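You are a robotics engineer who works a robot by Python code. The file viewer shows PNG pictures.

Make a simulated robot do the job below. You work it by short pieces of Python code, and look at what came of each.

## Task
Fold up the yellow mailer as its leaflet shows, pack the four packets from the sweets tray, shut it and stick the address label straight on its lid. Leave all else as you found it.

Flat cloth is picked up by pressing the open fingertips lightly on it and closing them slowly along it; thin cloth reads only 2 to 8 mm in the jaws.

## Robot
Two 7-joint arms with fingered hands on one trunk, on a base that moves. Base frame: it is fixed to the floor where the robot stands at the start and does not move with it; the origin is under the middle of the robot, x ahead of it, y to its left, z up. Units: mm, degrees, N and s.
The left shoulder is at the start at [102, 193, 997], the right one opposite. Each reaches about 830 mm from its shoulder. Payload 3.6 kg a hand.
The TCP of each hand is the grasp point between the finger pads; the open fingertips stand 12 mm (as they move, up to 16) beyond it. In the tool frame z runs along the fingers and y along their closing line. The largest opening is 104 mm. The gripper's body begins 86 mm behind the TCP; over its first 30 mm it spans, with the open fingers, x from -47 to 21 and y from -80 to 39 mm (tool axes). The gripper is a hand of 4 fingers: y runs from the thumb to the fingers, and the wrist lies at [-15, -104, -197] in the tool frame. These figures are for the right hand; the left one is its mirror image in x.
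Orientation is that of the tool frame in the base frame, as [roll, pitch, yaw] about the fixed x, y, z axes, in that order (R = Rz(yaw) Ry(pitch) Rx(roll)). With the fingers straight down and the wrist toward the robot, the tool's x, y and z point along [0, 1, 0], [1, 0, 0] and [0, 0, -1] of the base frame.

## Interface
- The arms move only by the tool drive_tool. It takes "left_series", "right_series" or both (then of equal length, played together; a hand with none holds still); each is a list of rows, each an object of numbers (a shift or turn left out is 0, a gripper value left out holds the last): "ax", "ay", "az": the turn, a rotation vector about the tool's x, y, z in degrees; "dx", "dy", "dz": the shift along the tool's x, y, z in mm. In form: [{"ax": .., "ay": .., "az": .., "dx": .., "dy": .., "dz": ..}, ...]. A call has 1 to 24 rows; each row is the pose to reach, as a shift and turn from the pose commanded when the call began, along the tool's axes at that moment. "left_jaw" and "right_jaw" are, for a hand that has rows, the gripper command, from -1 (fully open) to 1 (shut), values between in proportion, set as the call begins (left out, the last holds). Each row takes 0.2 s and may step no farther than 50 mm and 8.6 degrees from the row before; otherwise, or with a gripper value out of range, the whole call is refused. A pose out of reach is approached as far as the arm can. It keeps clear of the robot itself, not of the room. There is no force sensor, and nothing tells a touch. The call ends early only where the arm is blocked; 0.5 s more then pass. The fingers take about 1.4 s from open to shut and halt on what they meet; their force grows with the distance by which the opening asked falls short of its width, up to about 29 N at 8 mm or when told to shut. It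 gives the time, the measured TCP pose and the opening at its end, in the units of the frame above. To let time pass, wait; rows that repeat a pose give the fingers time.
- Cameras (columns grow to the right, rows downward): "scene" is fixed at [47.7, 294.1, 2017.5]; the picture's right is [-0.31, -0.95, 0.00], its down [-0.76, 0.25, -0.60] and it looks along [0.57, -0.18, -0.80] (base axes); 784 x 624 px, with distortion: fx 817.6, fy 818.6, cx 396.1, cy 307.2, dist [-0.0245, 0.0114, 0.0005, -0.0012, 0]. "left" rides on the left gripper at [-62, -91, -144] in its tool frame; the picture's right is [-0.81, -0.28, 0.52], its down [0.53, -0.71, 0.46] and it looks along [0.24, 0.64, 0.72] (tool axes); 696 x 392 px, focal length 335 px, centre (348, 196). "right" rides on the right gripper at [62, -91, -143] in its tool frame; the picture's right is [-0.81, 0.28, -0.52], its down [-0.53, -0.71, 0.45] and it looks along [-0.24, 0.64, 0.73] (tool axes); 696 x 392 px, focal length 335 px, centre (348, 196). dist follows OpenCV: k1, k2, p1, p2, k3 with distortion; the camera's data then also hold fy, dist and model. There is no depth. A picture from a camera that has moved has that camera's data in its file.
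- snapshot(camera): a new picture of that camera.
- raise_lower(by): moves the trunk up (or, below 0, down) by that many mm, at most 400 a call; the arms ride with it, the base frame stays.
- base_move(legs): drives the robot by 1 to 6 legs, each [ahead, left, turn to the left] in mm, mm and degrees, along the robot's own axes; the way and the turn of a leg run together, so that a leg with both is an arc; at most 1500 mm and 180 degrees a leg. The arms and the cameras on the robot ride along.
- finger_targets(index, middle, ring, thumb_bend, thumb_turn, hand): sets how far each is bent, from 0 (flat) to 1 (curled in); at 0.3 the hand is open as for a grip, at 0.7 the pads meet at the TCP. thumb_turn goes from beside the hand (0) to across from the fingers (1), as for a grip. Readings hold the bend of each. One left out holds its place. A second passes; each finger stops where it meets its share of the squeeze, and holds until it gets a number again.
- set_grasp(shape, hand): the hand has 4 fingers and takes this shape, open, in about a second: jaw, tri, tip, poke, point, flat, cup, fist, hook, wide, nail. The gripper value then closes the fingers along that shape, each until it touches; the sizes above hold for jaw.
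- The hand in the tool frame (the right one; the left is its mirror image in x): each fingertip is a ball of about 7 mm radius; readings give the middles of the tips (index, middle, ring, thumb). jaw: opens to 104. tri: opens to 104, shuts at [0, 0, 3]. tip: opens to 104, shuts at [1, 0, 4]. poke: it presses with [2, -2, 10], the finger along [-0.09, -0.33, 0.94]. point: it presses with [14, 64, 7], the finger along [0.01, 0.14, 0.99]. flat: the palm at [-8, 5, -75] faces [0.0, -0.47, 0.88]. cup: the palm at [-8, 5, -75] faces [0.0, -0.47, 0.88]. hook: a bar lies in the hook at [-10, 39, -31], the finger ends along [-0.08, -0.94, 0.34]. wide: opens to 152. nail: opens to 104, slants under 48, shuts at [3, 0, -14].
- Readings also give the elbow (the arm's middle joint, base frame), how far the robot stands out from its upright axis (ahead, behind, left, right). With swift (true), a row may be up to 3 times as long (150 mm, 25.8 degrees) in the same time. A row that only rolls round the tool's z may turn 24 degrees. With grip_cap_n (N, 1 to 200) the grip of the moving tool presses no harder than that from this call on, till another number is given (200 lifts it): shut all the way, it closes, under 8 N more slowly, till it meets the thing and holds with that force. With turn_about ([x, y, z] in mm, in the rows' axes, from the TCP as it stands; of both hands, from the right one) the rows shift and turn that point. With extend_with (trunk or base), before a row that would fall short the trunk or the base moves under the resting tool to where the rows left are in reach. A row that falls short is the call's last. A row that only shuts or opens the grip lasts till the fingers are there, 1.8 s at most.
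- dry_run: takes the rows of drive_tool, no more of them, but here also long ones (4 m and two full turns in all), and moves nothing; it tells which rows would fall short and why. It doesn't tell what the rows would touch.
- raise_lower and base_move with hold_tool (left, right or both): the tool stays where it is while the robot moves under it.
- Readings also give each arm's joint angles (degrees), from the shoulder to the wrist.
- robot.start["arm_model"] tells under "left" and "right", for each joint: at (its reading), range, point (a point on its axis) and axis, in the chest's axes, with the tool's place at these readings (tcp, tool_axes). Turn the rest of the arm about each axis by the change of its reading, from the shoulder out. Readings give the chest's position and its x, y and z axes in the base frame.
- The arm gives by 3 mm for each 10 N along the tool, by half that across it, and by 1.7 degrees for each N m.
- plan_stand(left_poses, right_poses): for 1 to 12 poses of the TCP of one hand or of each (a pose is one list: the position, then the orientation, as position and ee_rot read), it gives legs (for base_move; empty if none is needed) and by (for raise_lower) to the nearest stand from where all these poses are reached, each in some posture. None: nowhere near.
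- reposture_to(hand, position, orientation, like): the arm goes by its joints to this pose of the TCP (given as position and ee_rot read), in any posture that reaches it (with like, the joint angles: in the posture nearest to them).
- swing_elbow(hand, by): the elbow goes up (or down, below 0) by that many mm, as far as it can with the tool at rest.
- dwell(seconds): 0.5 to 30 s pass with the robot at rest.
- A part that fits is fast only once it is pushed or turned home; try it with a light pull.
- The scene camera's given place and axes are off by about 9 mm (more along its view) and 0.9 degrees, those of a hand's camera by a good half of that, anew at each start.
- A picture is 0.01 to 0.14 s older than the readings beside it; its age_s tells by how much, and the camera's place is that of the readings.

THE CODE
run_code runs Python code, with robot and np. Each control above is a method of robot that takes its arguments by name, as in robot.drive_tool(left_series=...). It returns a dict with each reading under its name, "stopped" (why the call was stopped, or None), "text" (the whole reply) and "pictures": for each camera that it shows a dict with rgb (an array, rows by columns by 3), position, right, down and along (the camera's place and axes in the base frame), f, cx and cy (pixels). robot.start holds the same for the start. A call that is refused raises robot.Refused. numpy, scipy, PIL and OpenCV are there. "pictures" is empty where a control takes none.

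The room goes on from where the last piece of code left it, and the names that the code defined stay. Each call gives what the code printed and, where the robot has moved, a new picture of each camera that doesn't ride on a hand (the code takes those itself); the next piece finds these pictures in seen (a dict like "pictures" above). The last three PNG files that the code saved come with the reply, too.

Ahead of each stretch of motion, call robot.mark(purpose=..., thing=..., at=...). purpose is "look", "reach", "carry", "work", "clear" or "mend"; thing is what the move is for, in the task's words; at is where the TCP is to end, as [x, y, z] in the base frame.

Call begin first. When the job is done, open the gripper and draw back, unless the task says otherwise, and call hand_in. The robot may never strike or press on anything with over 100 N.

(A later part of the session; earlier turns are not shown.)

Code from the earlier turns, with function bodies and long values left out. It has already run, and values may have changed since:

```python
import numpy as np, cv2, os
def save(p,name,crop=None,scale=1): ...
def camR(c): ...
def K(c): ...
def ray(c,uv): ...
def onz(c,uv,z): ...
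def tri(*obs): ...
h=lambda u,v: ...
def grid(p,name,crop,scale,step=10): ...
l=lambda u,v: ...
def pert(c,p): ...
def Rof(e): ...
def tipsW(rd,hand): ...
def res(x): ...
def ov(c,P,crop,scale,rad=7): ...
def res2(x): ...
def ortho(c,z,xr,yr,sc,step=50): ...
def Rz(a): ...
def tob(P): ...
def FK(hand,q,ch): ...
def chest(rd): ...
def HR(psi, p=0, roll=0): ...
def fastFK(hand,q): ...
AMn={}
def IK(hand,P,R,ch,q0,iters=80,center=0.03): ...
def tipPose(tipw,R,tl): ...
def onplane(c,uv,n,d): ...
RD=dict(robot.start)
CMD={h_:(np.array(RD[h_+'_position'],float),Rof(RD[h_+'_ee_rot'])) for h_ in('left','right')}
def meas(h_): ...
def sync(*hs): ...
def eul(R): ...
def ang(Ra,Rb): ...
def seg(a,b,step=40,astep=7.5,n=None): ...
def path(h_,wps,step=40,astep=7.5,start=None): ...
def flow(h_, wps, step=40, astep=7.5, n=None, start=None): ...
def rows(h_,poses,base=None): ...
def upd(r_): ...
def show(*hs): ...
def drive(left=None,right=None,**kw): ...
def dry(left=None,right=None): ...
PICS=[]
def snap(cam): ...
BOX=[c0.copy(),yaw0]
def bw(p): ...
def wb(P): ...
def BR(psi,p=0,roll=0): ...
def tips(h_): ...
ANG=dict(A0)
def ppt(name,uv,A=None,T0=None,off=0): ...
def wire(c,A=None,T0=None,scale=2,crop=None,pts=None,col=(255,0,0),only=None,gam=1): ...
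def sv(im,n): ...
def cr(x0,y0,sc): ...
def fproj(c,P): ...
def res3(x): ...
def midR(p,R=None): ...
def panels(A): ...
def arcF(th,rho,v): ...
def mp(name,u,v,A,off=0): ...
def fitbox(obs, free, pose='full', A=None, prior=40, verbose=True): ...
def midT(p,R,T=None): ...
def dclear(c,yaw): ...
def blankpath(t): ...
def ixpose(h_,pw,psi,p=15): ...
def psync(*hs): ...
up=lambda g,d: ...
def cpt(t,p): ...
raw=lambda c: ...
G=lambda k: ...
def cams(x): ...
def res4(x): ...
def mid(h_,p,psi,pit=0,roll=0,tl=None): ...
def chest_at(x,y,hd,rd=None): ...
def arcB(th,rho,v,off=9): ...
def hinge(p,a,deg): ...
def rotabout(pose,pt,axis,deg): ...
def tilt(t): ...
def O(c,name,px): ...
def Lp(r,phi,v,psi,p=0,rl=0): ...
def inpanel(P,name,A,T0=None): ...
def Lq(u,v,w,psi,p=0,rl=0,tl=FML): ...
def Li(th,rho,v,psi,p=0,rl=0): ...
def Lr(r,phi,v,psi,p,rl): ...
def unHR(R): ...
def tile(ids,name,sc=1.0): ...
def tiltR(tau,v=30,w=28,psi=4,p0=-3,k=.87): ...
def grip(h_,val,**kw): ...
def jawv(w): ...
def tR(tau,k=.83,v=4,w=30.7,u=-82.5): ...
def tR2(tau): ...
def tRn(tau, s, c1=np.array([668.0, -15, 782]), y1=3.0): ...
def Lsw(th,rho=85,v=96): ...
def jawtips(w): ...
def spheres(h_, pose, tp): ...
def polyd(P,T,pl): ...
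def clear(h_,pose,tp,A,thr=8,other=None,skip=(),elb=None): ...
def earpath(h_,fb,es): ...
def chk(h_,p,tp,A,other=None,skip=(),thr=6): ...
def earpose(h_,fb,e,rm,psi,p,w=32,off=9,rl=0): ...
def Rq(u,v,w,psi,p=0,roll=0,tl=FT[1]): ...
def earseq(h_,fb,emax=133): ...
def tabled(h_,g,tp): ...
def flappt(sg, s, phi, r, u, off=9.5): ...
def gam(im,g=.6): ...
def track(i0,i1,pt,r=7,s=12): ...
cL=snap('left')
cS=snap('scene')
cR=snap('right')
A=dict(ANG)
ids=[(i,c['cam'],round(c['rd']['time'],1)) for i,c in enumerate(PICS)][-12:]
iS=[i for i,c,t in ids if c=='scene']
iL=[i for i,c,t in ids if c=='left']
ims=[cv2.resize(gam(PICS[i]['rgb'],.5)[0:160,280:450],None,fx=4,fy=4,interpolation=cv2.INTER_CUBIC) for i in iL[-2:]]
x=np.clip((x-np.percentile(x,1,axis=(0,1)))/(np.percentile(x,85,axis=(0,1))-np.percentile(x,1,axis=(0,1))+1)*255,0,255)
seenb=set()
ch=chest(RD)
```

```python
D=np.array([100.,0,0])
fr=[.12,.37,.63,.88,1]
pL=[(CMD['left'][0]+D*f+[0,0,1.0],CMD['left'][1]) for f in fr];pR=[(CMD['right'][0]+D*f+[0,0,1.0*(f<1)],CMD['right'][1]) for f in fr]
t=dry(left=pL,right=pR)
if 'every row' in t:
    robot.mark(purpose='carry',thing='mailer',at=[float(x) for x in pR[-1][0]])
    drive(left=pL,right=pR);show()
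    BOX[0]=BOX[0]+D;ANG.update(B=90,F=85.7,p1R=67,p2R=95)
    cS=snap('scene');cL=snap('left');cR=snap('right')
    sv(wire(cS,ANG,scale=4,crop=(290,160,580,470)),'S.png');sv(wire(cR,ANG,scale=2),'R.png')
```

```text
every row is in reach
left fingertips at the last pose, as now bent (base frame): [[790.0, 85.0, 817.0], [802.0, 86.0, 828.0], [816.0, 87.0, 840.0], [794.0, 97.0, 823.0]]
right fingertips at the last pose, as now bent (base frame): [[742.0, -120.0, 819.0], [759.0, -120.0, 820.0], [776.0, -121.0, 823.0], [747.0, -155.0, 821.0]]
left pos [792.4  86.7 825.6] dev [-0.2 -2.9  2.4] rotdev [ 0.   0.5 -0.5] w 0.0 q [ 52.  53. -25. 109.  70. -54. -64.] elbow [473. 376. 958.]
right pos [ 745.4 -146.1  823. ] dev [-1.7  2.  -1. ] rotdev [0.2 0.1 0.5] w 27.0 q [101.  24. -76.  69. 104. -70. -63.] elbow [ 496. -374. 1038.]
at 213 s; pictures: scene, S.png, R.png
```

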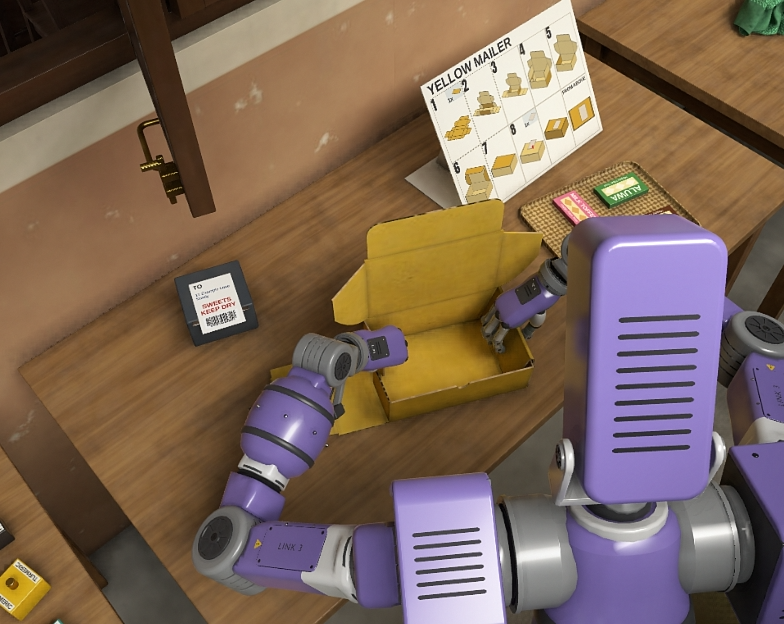

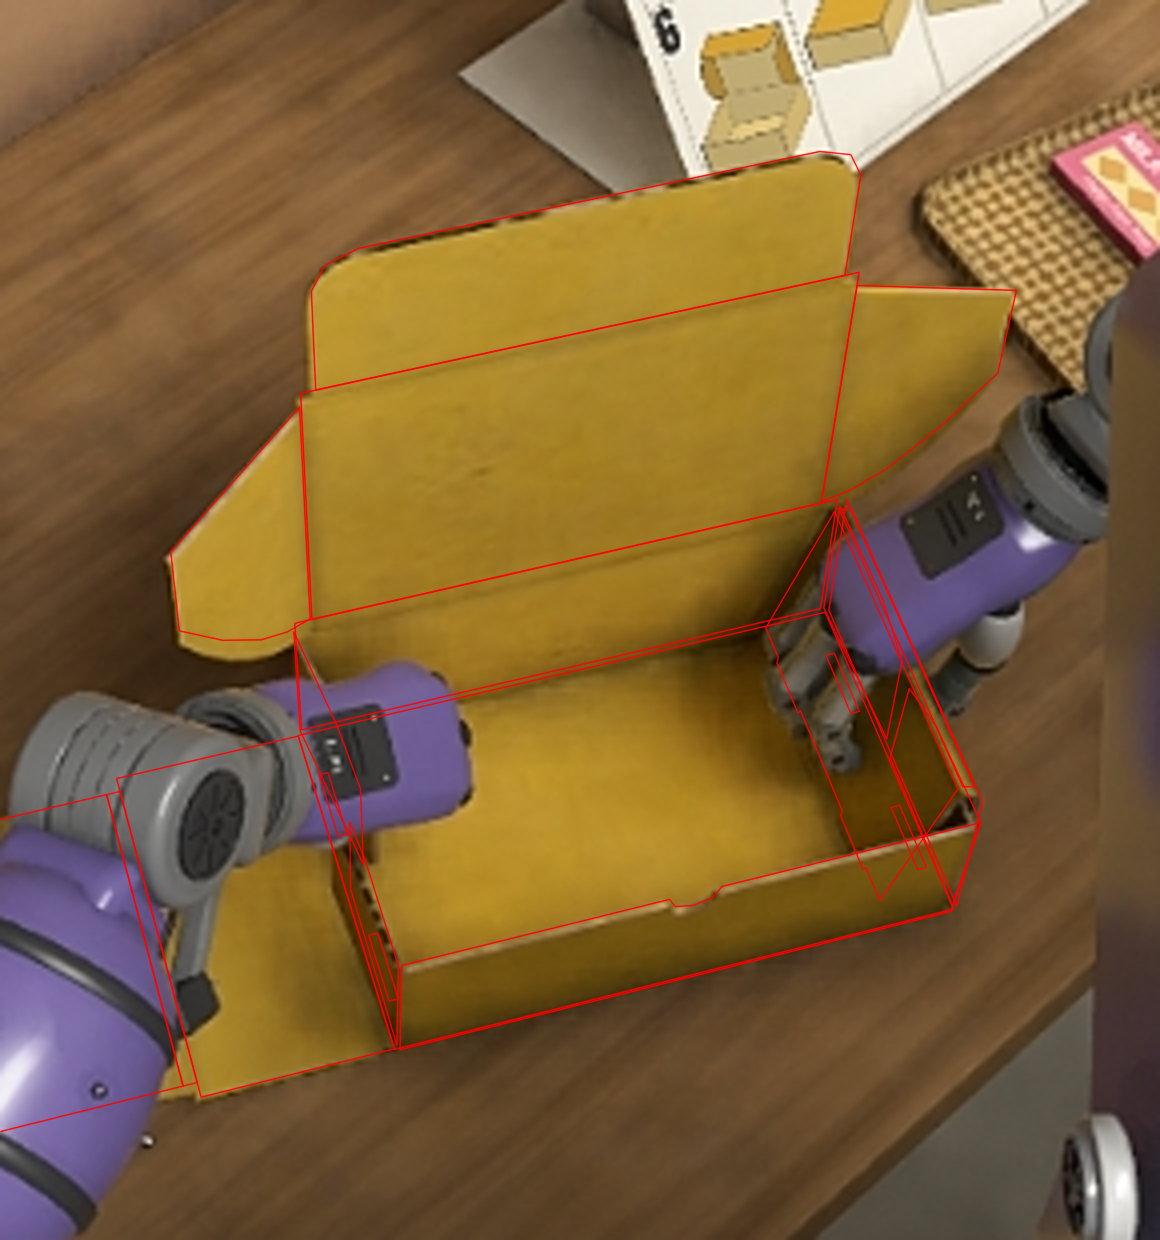

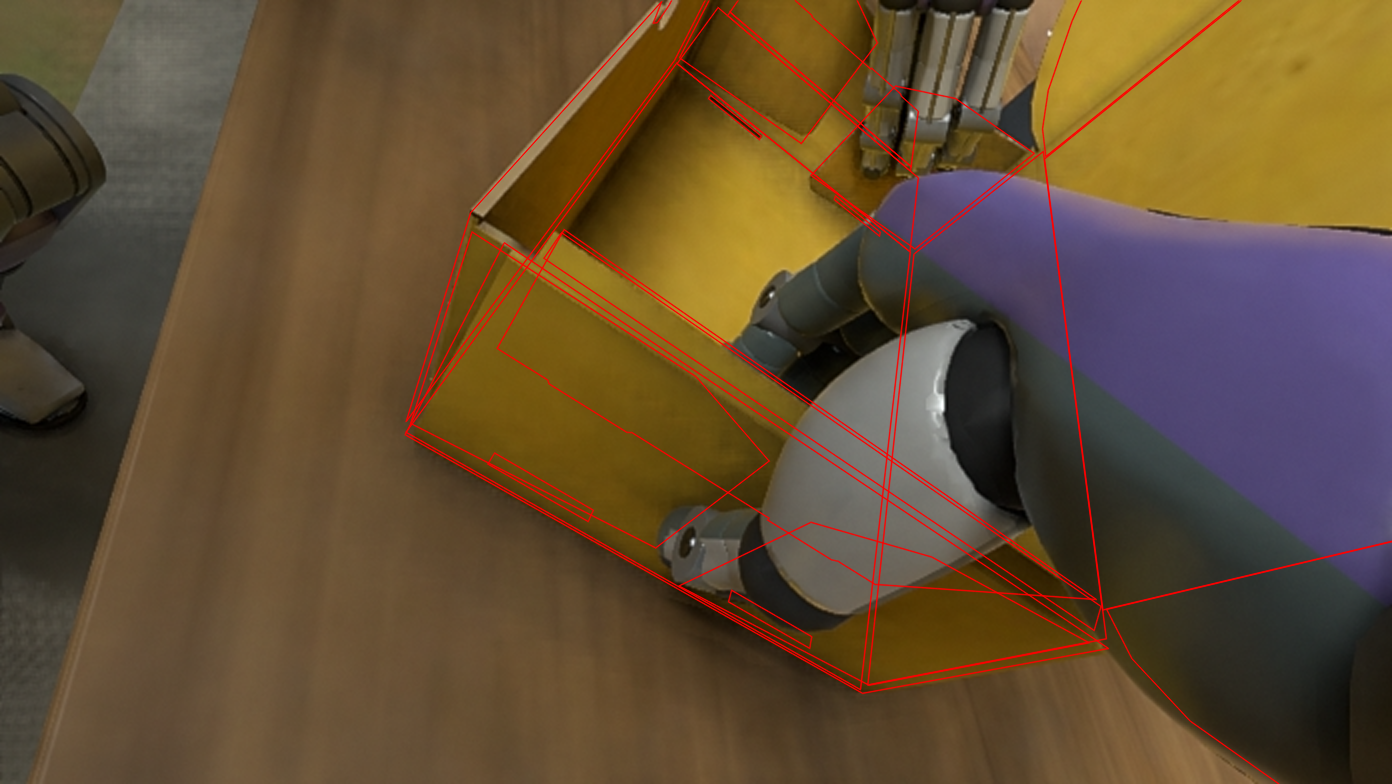

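```python
BOX[0]=bw([-0.5,0,0])
ch=chest(RD);print(ch[0])
TLm=np.array([11,76,-0.5])
for psi in(0,8,16):
  for p_ in(-5,0,5):
    g=Lq(36,117,84,psi,p_,0,TLm)
    q,e,pts=IK('left',g[0],g[1],ch,RD['left_joint angles'])
    print(psi,p_,wb(g[0]),np.round(q),round(e,1),np.round(pts[3]))
tpW=np.array([[8,76,-1],[-11,76,-.5],[-30,76,-4],[0,-62,1.]])
gA=Lq(38,117,104,8,0,0,TLm)
pL=flow('left',[(bw([12,117,88]),BR(-84,0,30)),(bw([-8,112,116]),BR(-62,0,20)),(bw([-32,102,118]),BR(-22,0,8)),gA],astep=8.2)
print(len(pL));dry(left=pL)
A=dict(ANG);A['B']=83
chk('left',pL,tpW,A,other=spheres('right',meas('right'),jawtips(27)))
```

```text
[ 268.7  -24.8 1141.9]
0 -5 [-39.8 106.   90.1] [ 96.  61. -73. 127.  47. -84.  75.] 0.0 [ 545.  377. 1067.]
0 0 [-40.  106.   83.5] [ 86.  61. -65. 130.  38. -86.  75.] 0.0 [ 533.  379. 1043.]
0 5 [-39.7 106.   76.9] [ 70.  58. -51. 133.  27. -88.  71.] 0.0 [ 513.  375. 1001.]
8 -5 [-37.5  95.6  90.1] [103.  58. -80. 126.  47. -89.  86.] 0.0 [ 563.  360. 1078.]
8 0 [-37.7  95.5  83.5] [ 93.  57. -73. 129.  37. -92.  85.] 0.0 [ 554.  360. 1049.]
8 5 [-37.4  95.6  76.9] [  57.   40.  -33.  131.   15. -103.   61.] 0.0 [499. 315. 920.]
16 -5 [-33.8  85.5  90.1] [108.  53. -86. 124.  48. -93.  96.] 0.0 [ 580.  341. 1087.]
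16 0 [-34.   85.5  83.5] [  49.   -3.   -5.  126.  -22. -111.   18.] 0.0 [444. 111. 845.]
16 5 [-33.7  85.6  76.9] [  44.   -3.   -7.  129.  -24. -104.   20.] 0.0 [422. 116. 836.]
14
every row is in reach
left fingertips at the last pose, as now bent (base frame): [[734.0, 68.0, 882.0], [732.0, 85.0, 884.0], [728.0, 101.0, 888.0], [722.0, 72.0, 885.0]]
at 213 s; pictures: scene
```

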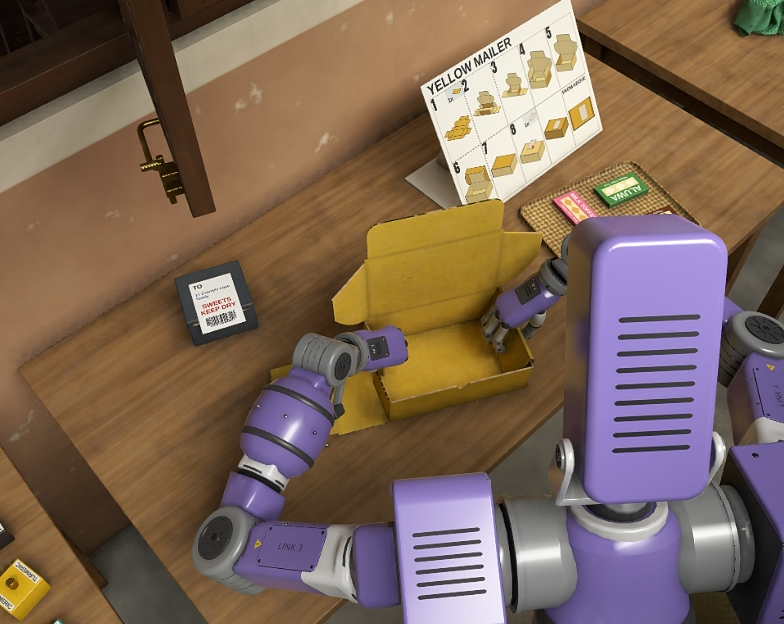

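```python
gA=Lq(39,117,112,5,5,0,TLm);print(wb(gA[0]))
pL=flow('left',[(bw([12,117,88]),BR(-84,0,30)),(bw([-8,112,116]),BR(-62,0,20)),(bw([-30,104,118]),BR(-24,2,8)),gA],astep=8.2)
t=dry(left=pL)
chk('left',pL,tpW,A)
if 'every row' in t:
    robot.mark(purpose='mend',thing='mailer front and back wall (their ears jam the right inner flap)',at=[float(x) for x in gA[0]])
    upd(robot.finger_targets(hand='left',index=.19,middle=.19,ring=.19,thumb_bend=.2))
    print(RD['left_fingertips'],RD['left_bend'])
    drive(left=pL);show()
    print(RD['left_fingertips'],wb(tips('left')))
    ANG['B']=85
    cS=snap('scene');cL=snap('left');cR=snap('right')
    sv(wire(cS,ANG,scale=4,crop=(290,160,580,470)),'S.png');sv(wire(cL,ANG,scale=2),'L.png');sv(wire(cR,ANG,scale=4,crop=(300,0,600,160)),'R.png')
```

```text
[-35.4  99.4 104.9]
every row is in reach
left fingertips at the last pose, as now bent (base frame): [[735.0, 72.0, 884.0], [733.0, 89.0, 886.0], [730.0, 105.0, 890.0], [723.0, 77.0, 886.0]]
[[-6.7, 48.4, 6.4], [11.5, 59.4, 7.9], [27.8, 57.2, 2.0], [14.0, -65.0, -2.0]] [0.36, 0.29, 0.3, 0.27, 1.0]
left pos [731.2  78.8 888.6] dev [0.9 1.  1.7] rotdev [-0.3  0.1 -0.3] w 125.8 q [  57.   37.  -25.  133.   17. -107.   51.] elbow [502. 302. 908.]
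right pos [ 745.7 -146.   823.4] dev [-1.4  2.1 -0.6] rotdev [0.1 0.2 0.3] w 26.7 q [101.  24. -77.  70. 104. -69. -63.] elbow [ 496. -374. 1038.]
[[-7.5, 74.9, -5.3], [10.9, 78.0, -0.3], [29.4, 75.4, -5.9], [14.0, -65.2, -2.5]] [[  40.    99.1  118.3]
 [  42.   117.7  113.5]
 [  37.4  135.9  118.8]
 [-100.7  109.1  103.4]]
at 218 s; pictures: scene, S.png, L.png, R.png
```

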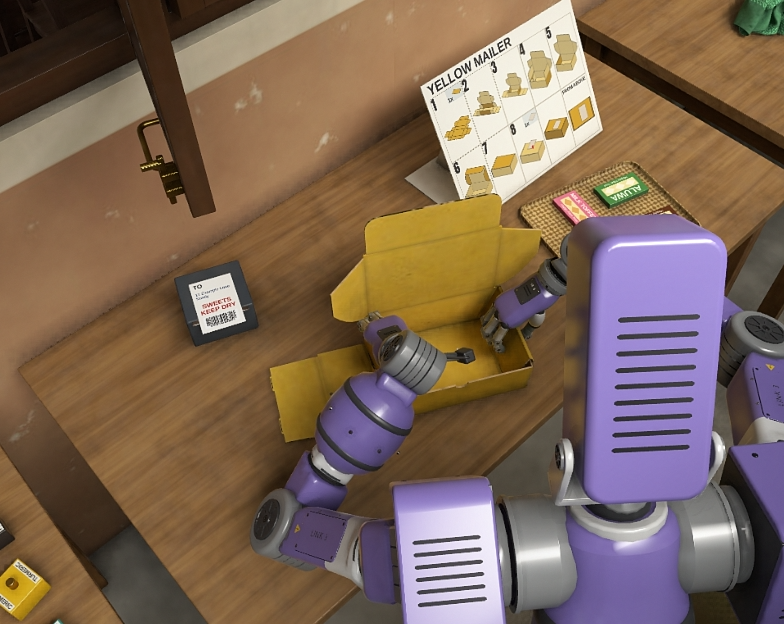

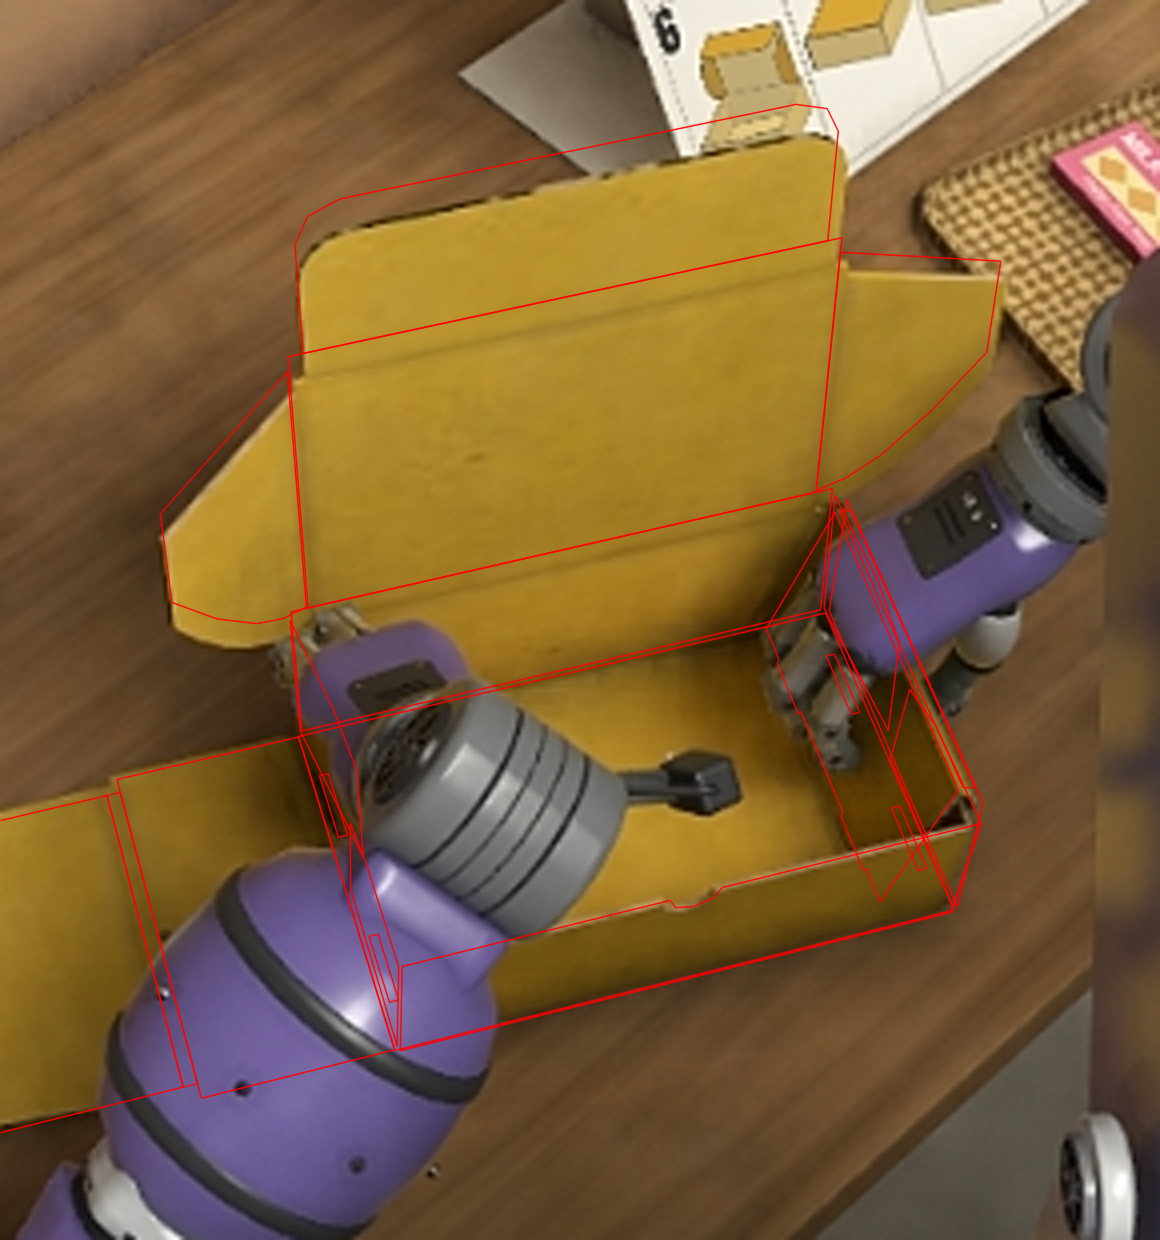

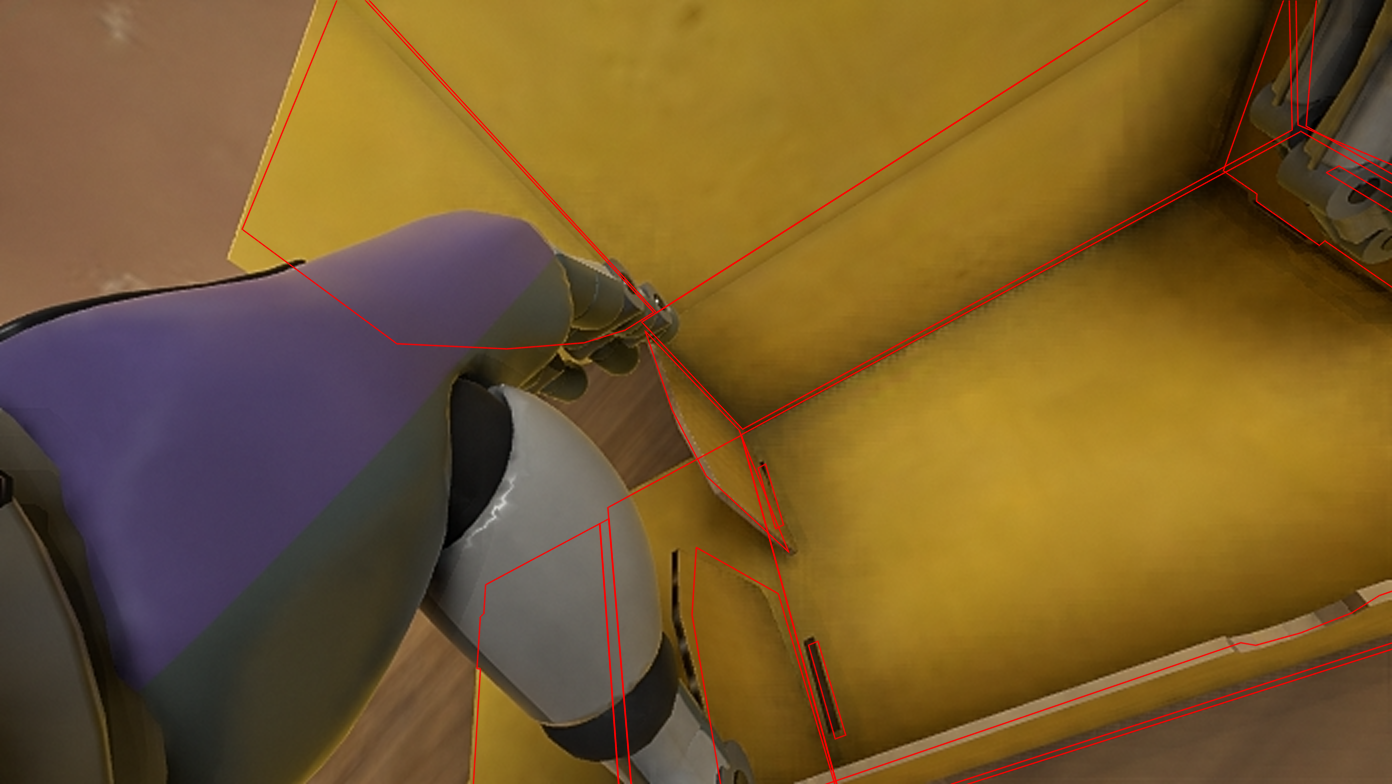

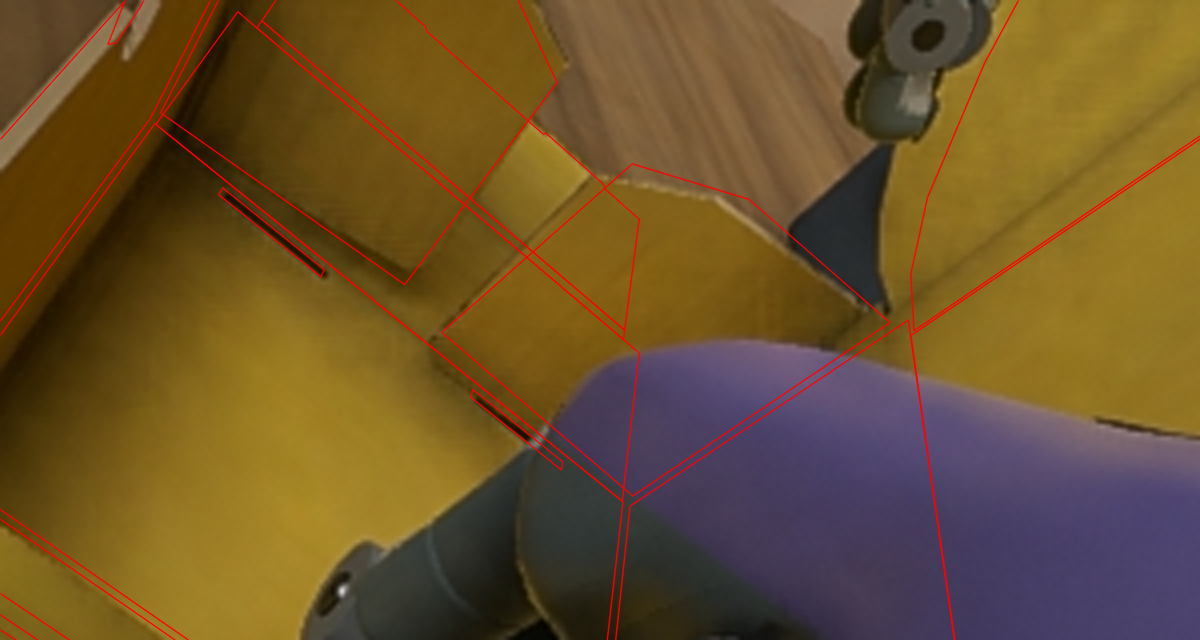

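```python
ANG.update(B=88,eFL=84)
tm=wb(tips('left'))[1]
def Lsh(target): return (CMD0[0]+Rz(BOX[1])@(np.array(target)-tm),CMD0[1])
CMD0=CMD['left']
drive(left=[Lsh([39,117.4,96]),Lsh([38,117.4,85]),Lsh([35.5,117.2,81.5])])
show('left');print(wb(tips('left')),RD['left_bend'])
grip('right',1.0,grip_cap_n=5);print(wb(tips('right')))
cS=snap('scene');cL=snap('left');cR=snap('right')
sv(wire(cS,ANG,scale=4,crop=(290,160,580,470)),'S.png');sv(wire(cL,ANG,scale=2),'L.png');sv(wire(cR,ANG,scale=4,crop=(300,0,600,160)),'R.png')
```

```text
left pos [723.4  78.1 857.3] dev [-0.4  0.6  2.4] rotdev [ 0.1  0.  -0.4] w 125.8 q [  51.   37.  -26.  133.   13. -102.   52.] elbow [480. 310. 898.]
[[  32.2   97.9   87.1]
 [  34.2  116.5   82.4]
 [  29.7  134.7   87.8]
 [-108.4  108.2   72.1]] [0.19, 0.19, 0.19, 0.2, 1.0]
grip right 29.0 t 219.8
[[ -16.5  -94.9   38. ]
 [   0.8  -94.9   37.6]
 [  16.4  -96.8   42.5]
 [ -10.1 -131.6   39.3]]
at 220 s; pictures: scene, S.png, L.png, R.png
```

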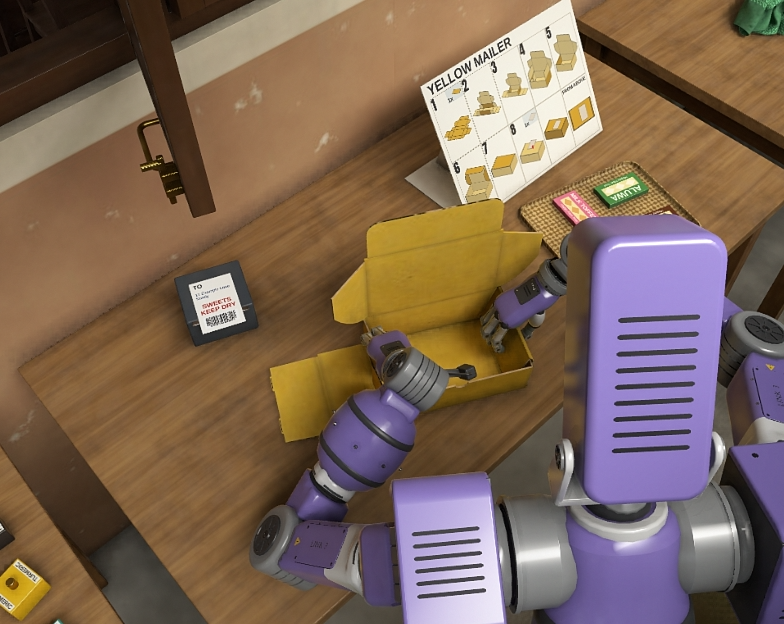

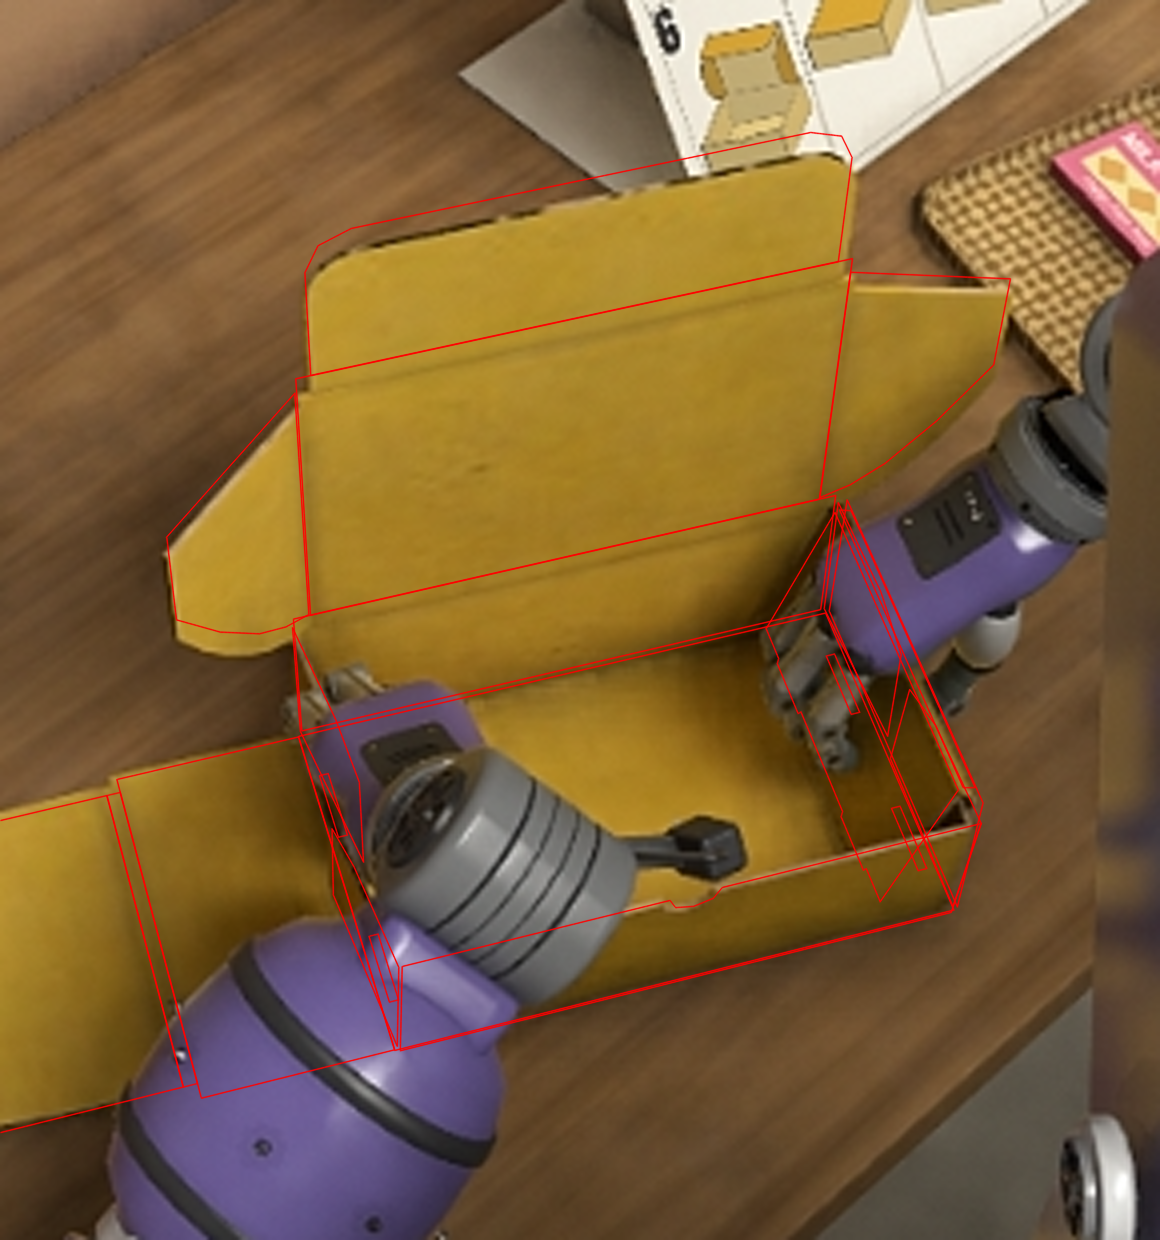

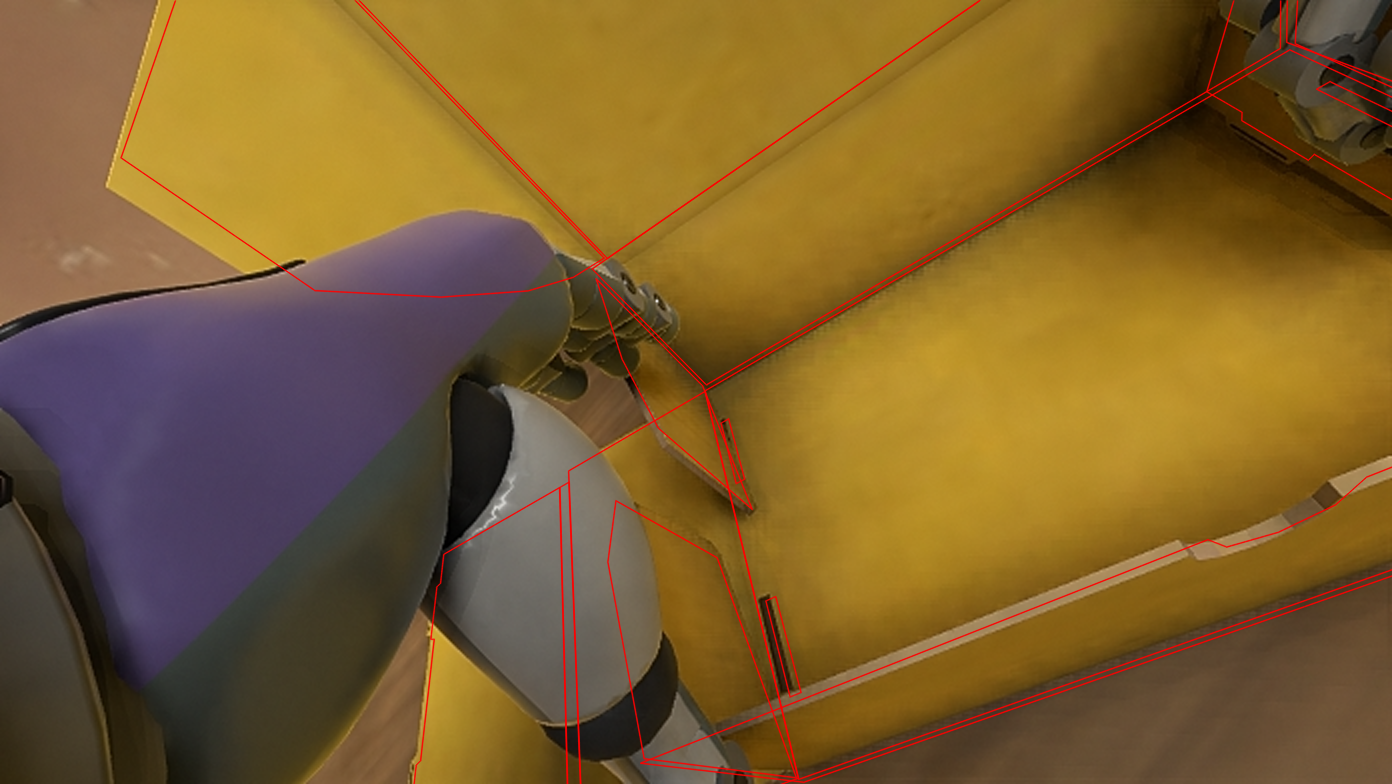

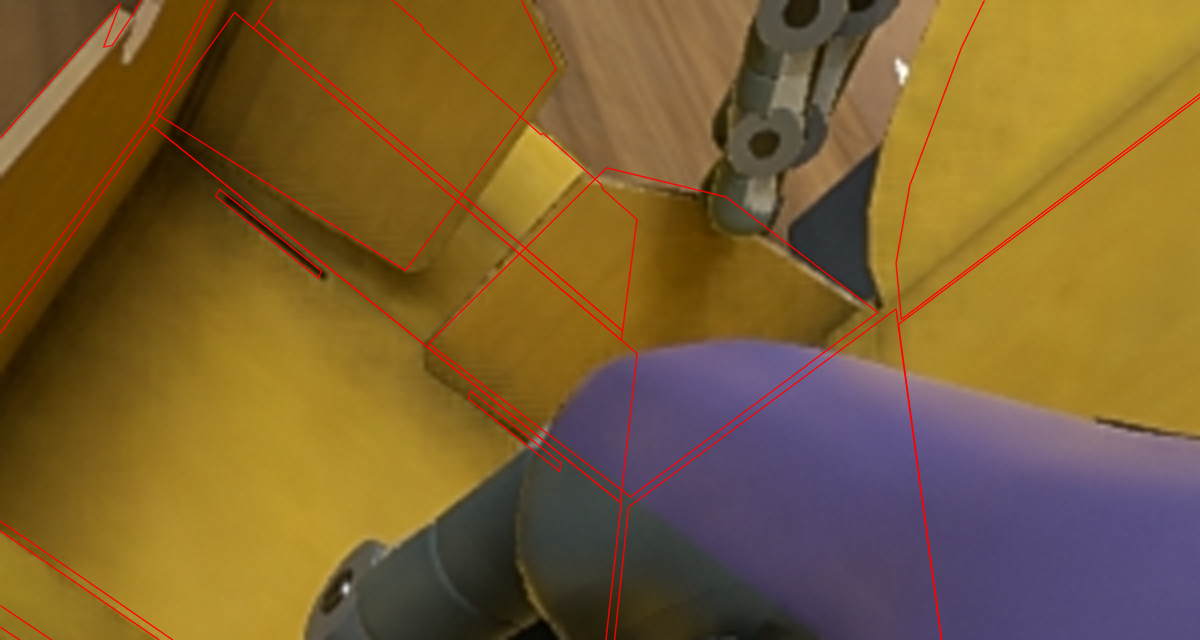

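```python
upd(robot.finger_targets(hand='left',thumb_bend=.46))
print(RD['left_bend'],RD['left_fingertips'],wb(tips('left')),RD['right_gripper_width']);show()
ANG.update(B=90,F=90)
cS=snap('scene');cL=snap('left');cR=snap('right')
sv(wire(cS,ANG,scale=6,crop=(360,260,560,440)),'S.png');sv(wire(cL,ANG,scale=2),'L.png');sv(wire(cR,ANG,scale=2),'R.png')
```

```text
[0.19, 0.19, 0.19, 0.32, 1.0] [[-7.5, 74.9, -5.3], [10.4, 76.8, 1.0], [29.4, 75.4, -5.9], [17.5, -48.6, -0.8]] [[ 31.5  97.   88.7]
 [ 32.5 115.   82.6]
 [ 29.  133.8  89.3]
 [-92.7 111.9  73.5]] 28.3
left pos [722.7  77.1 858.9] dev [-1.1 -0.4  4. ] rotdev [ 0.  -0.  -0.3] w 109.9 q [  52.   37.  -26.  133.   13. -102.   52.] elbow [480. 307. 898.]
right pos [ 746.3 -146.1  823.2] dev [-0.8  2.  -0.8] rotdev [0.2 0.1 0.2] w 28.3 q [101.  24. -76.  70. 104. -69. -63.] elbow [ 496. -375. 1038.]
at 221 s; pictures: scene, S.png, L.png, R.png
```

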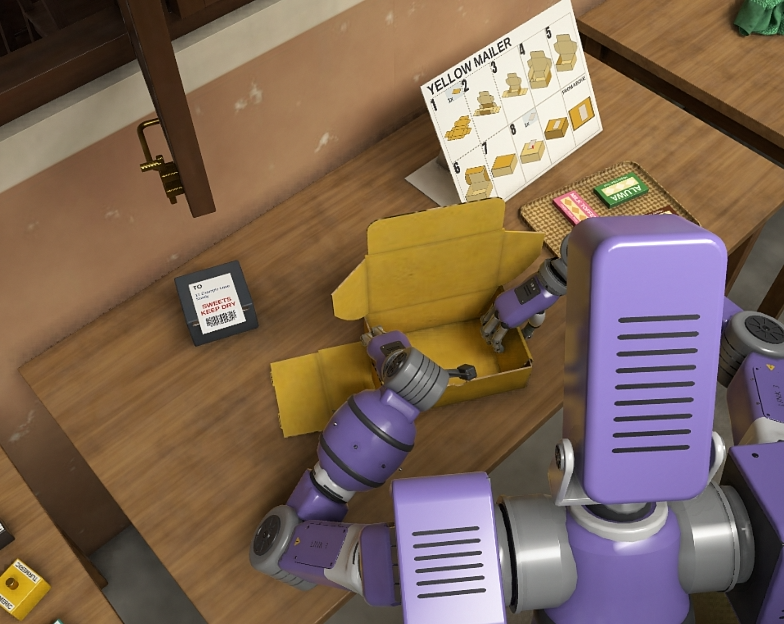

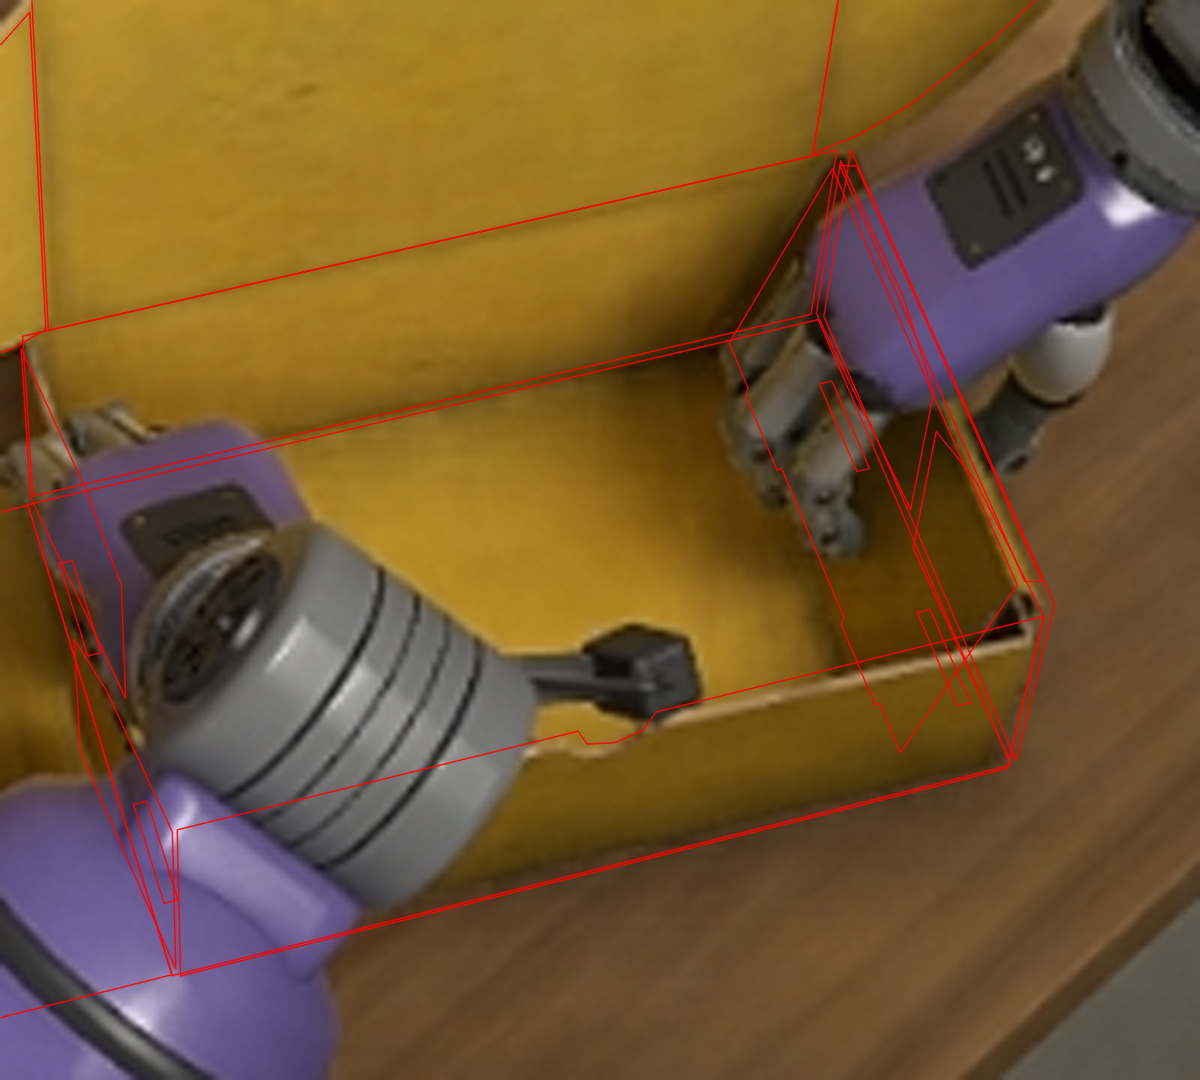

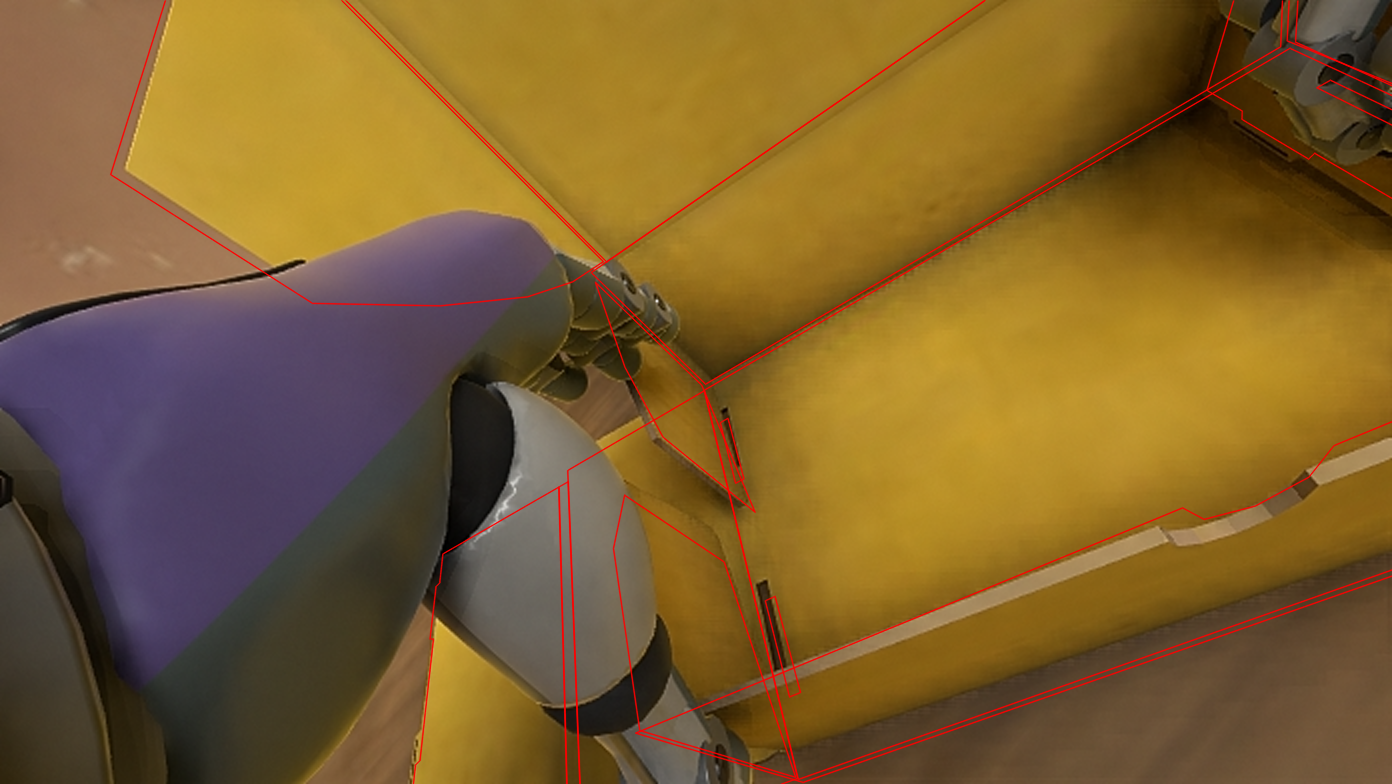

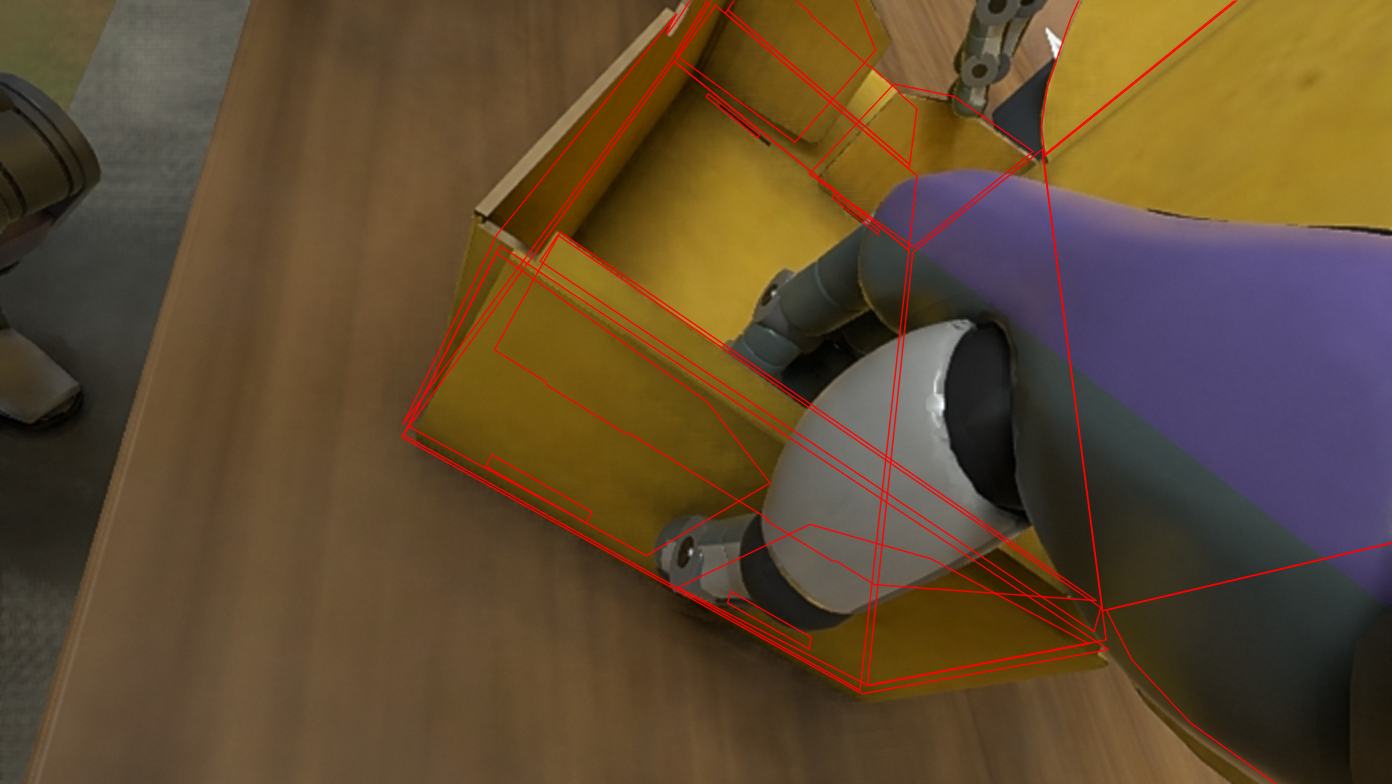

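```python
print(RD['right_bend'])
upd(robot.finger_targets(hand='right',index=.46,middle=.46,ring=.46))
print(RD['left_bend'],wb(tips('left')),RD['right_bend'],wb(tips('right')));show()
cS=snap('scene');cL=snap('left');cR=snap('right')
sv(wire(cS,ANG,scale=6,crop=(360,260,560,440)),'S.png');sv(wire(cL,ANG,scale=2),'L.png');sv(wire(cR,ANG,scale=2),'R.png')
```

```text
[0.54, 0.54, 0.55, 0.67, 1.0]
[0.19, 0.2, 0.19, 0.33, 1.0] [[ 31.8  96.6  88.4]
 [ 31.6 117.3  82.2]
 [ 29.4 133.4  89.2]
 [-92.4 112.   73. ]] [0.46, 0.47, 0.47, 0.68, 1.0] [[ -14.6  -86.1   34.2]
 [   1.4  -86.4   35.8]
 [  17.3  -86.6   39.8]
 [  -9.2 -133.7   36.6]]
left pos [723.   77.  858.5] dev [-0.8 -0.5  3.6] rotdev [ 0.2 -0.1 -0.5] w 109.9 q [  52.   37.  -26.  133.   13. -102.   52.] elbow [480. 307. 900.]
right pos [ 746.2 -146.9  820.8] dev [-0.9  1.2 -3.2] rotdev [0.1 0.2 0.3] w 33.7 q [101.  24. -76.  69. 104. -69. -63.] elbow [ 496. -376. 1033.]
at 223 s; pictures: scene, S.png, L.png, R.png
```

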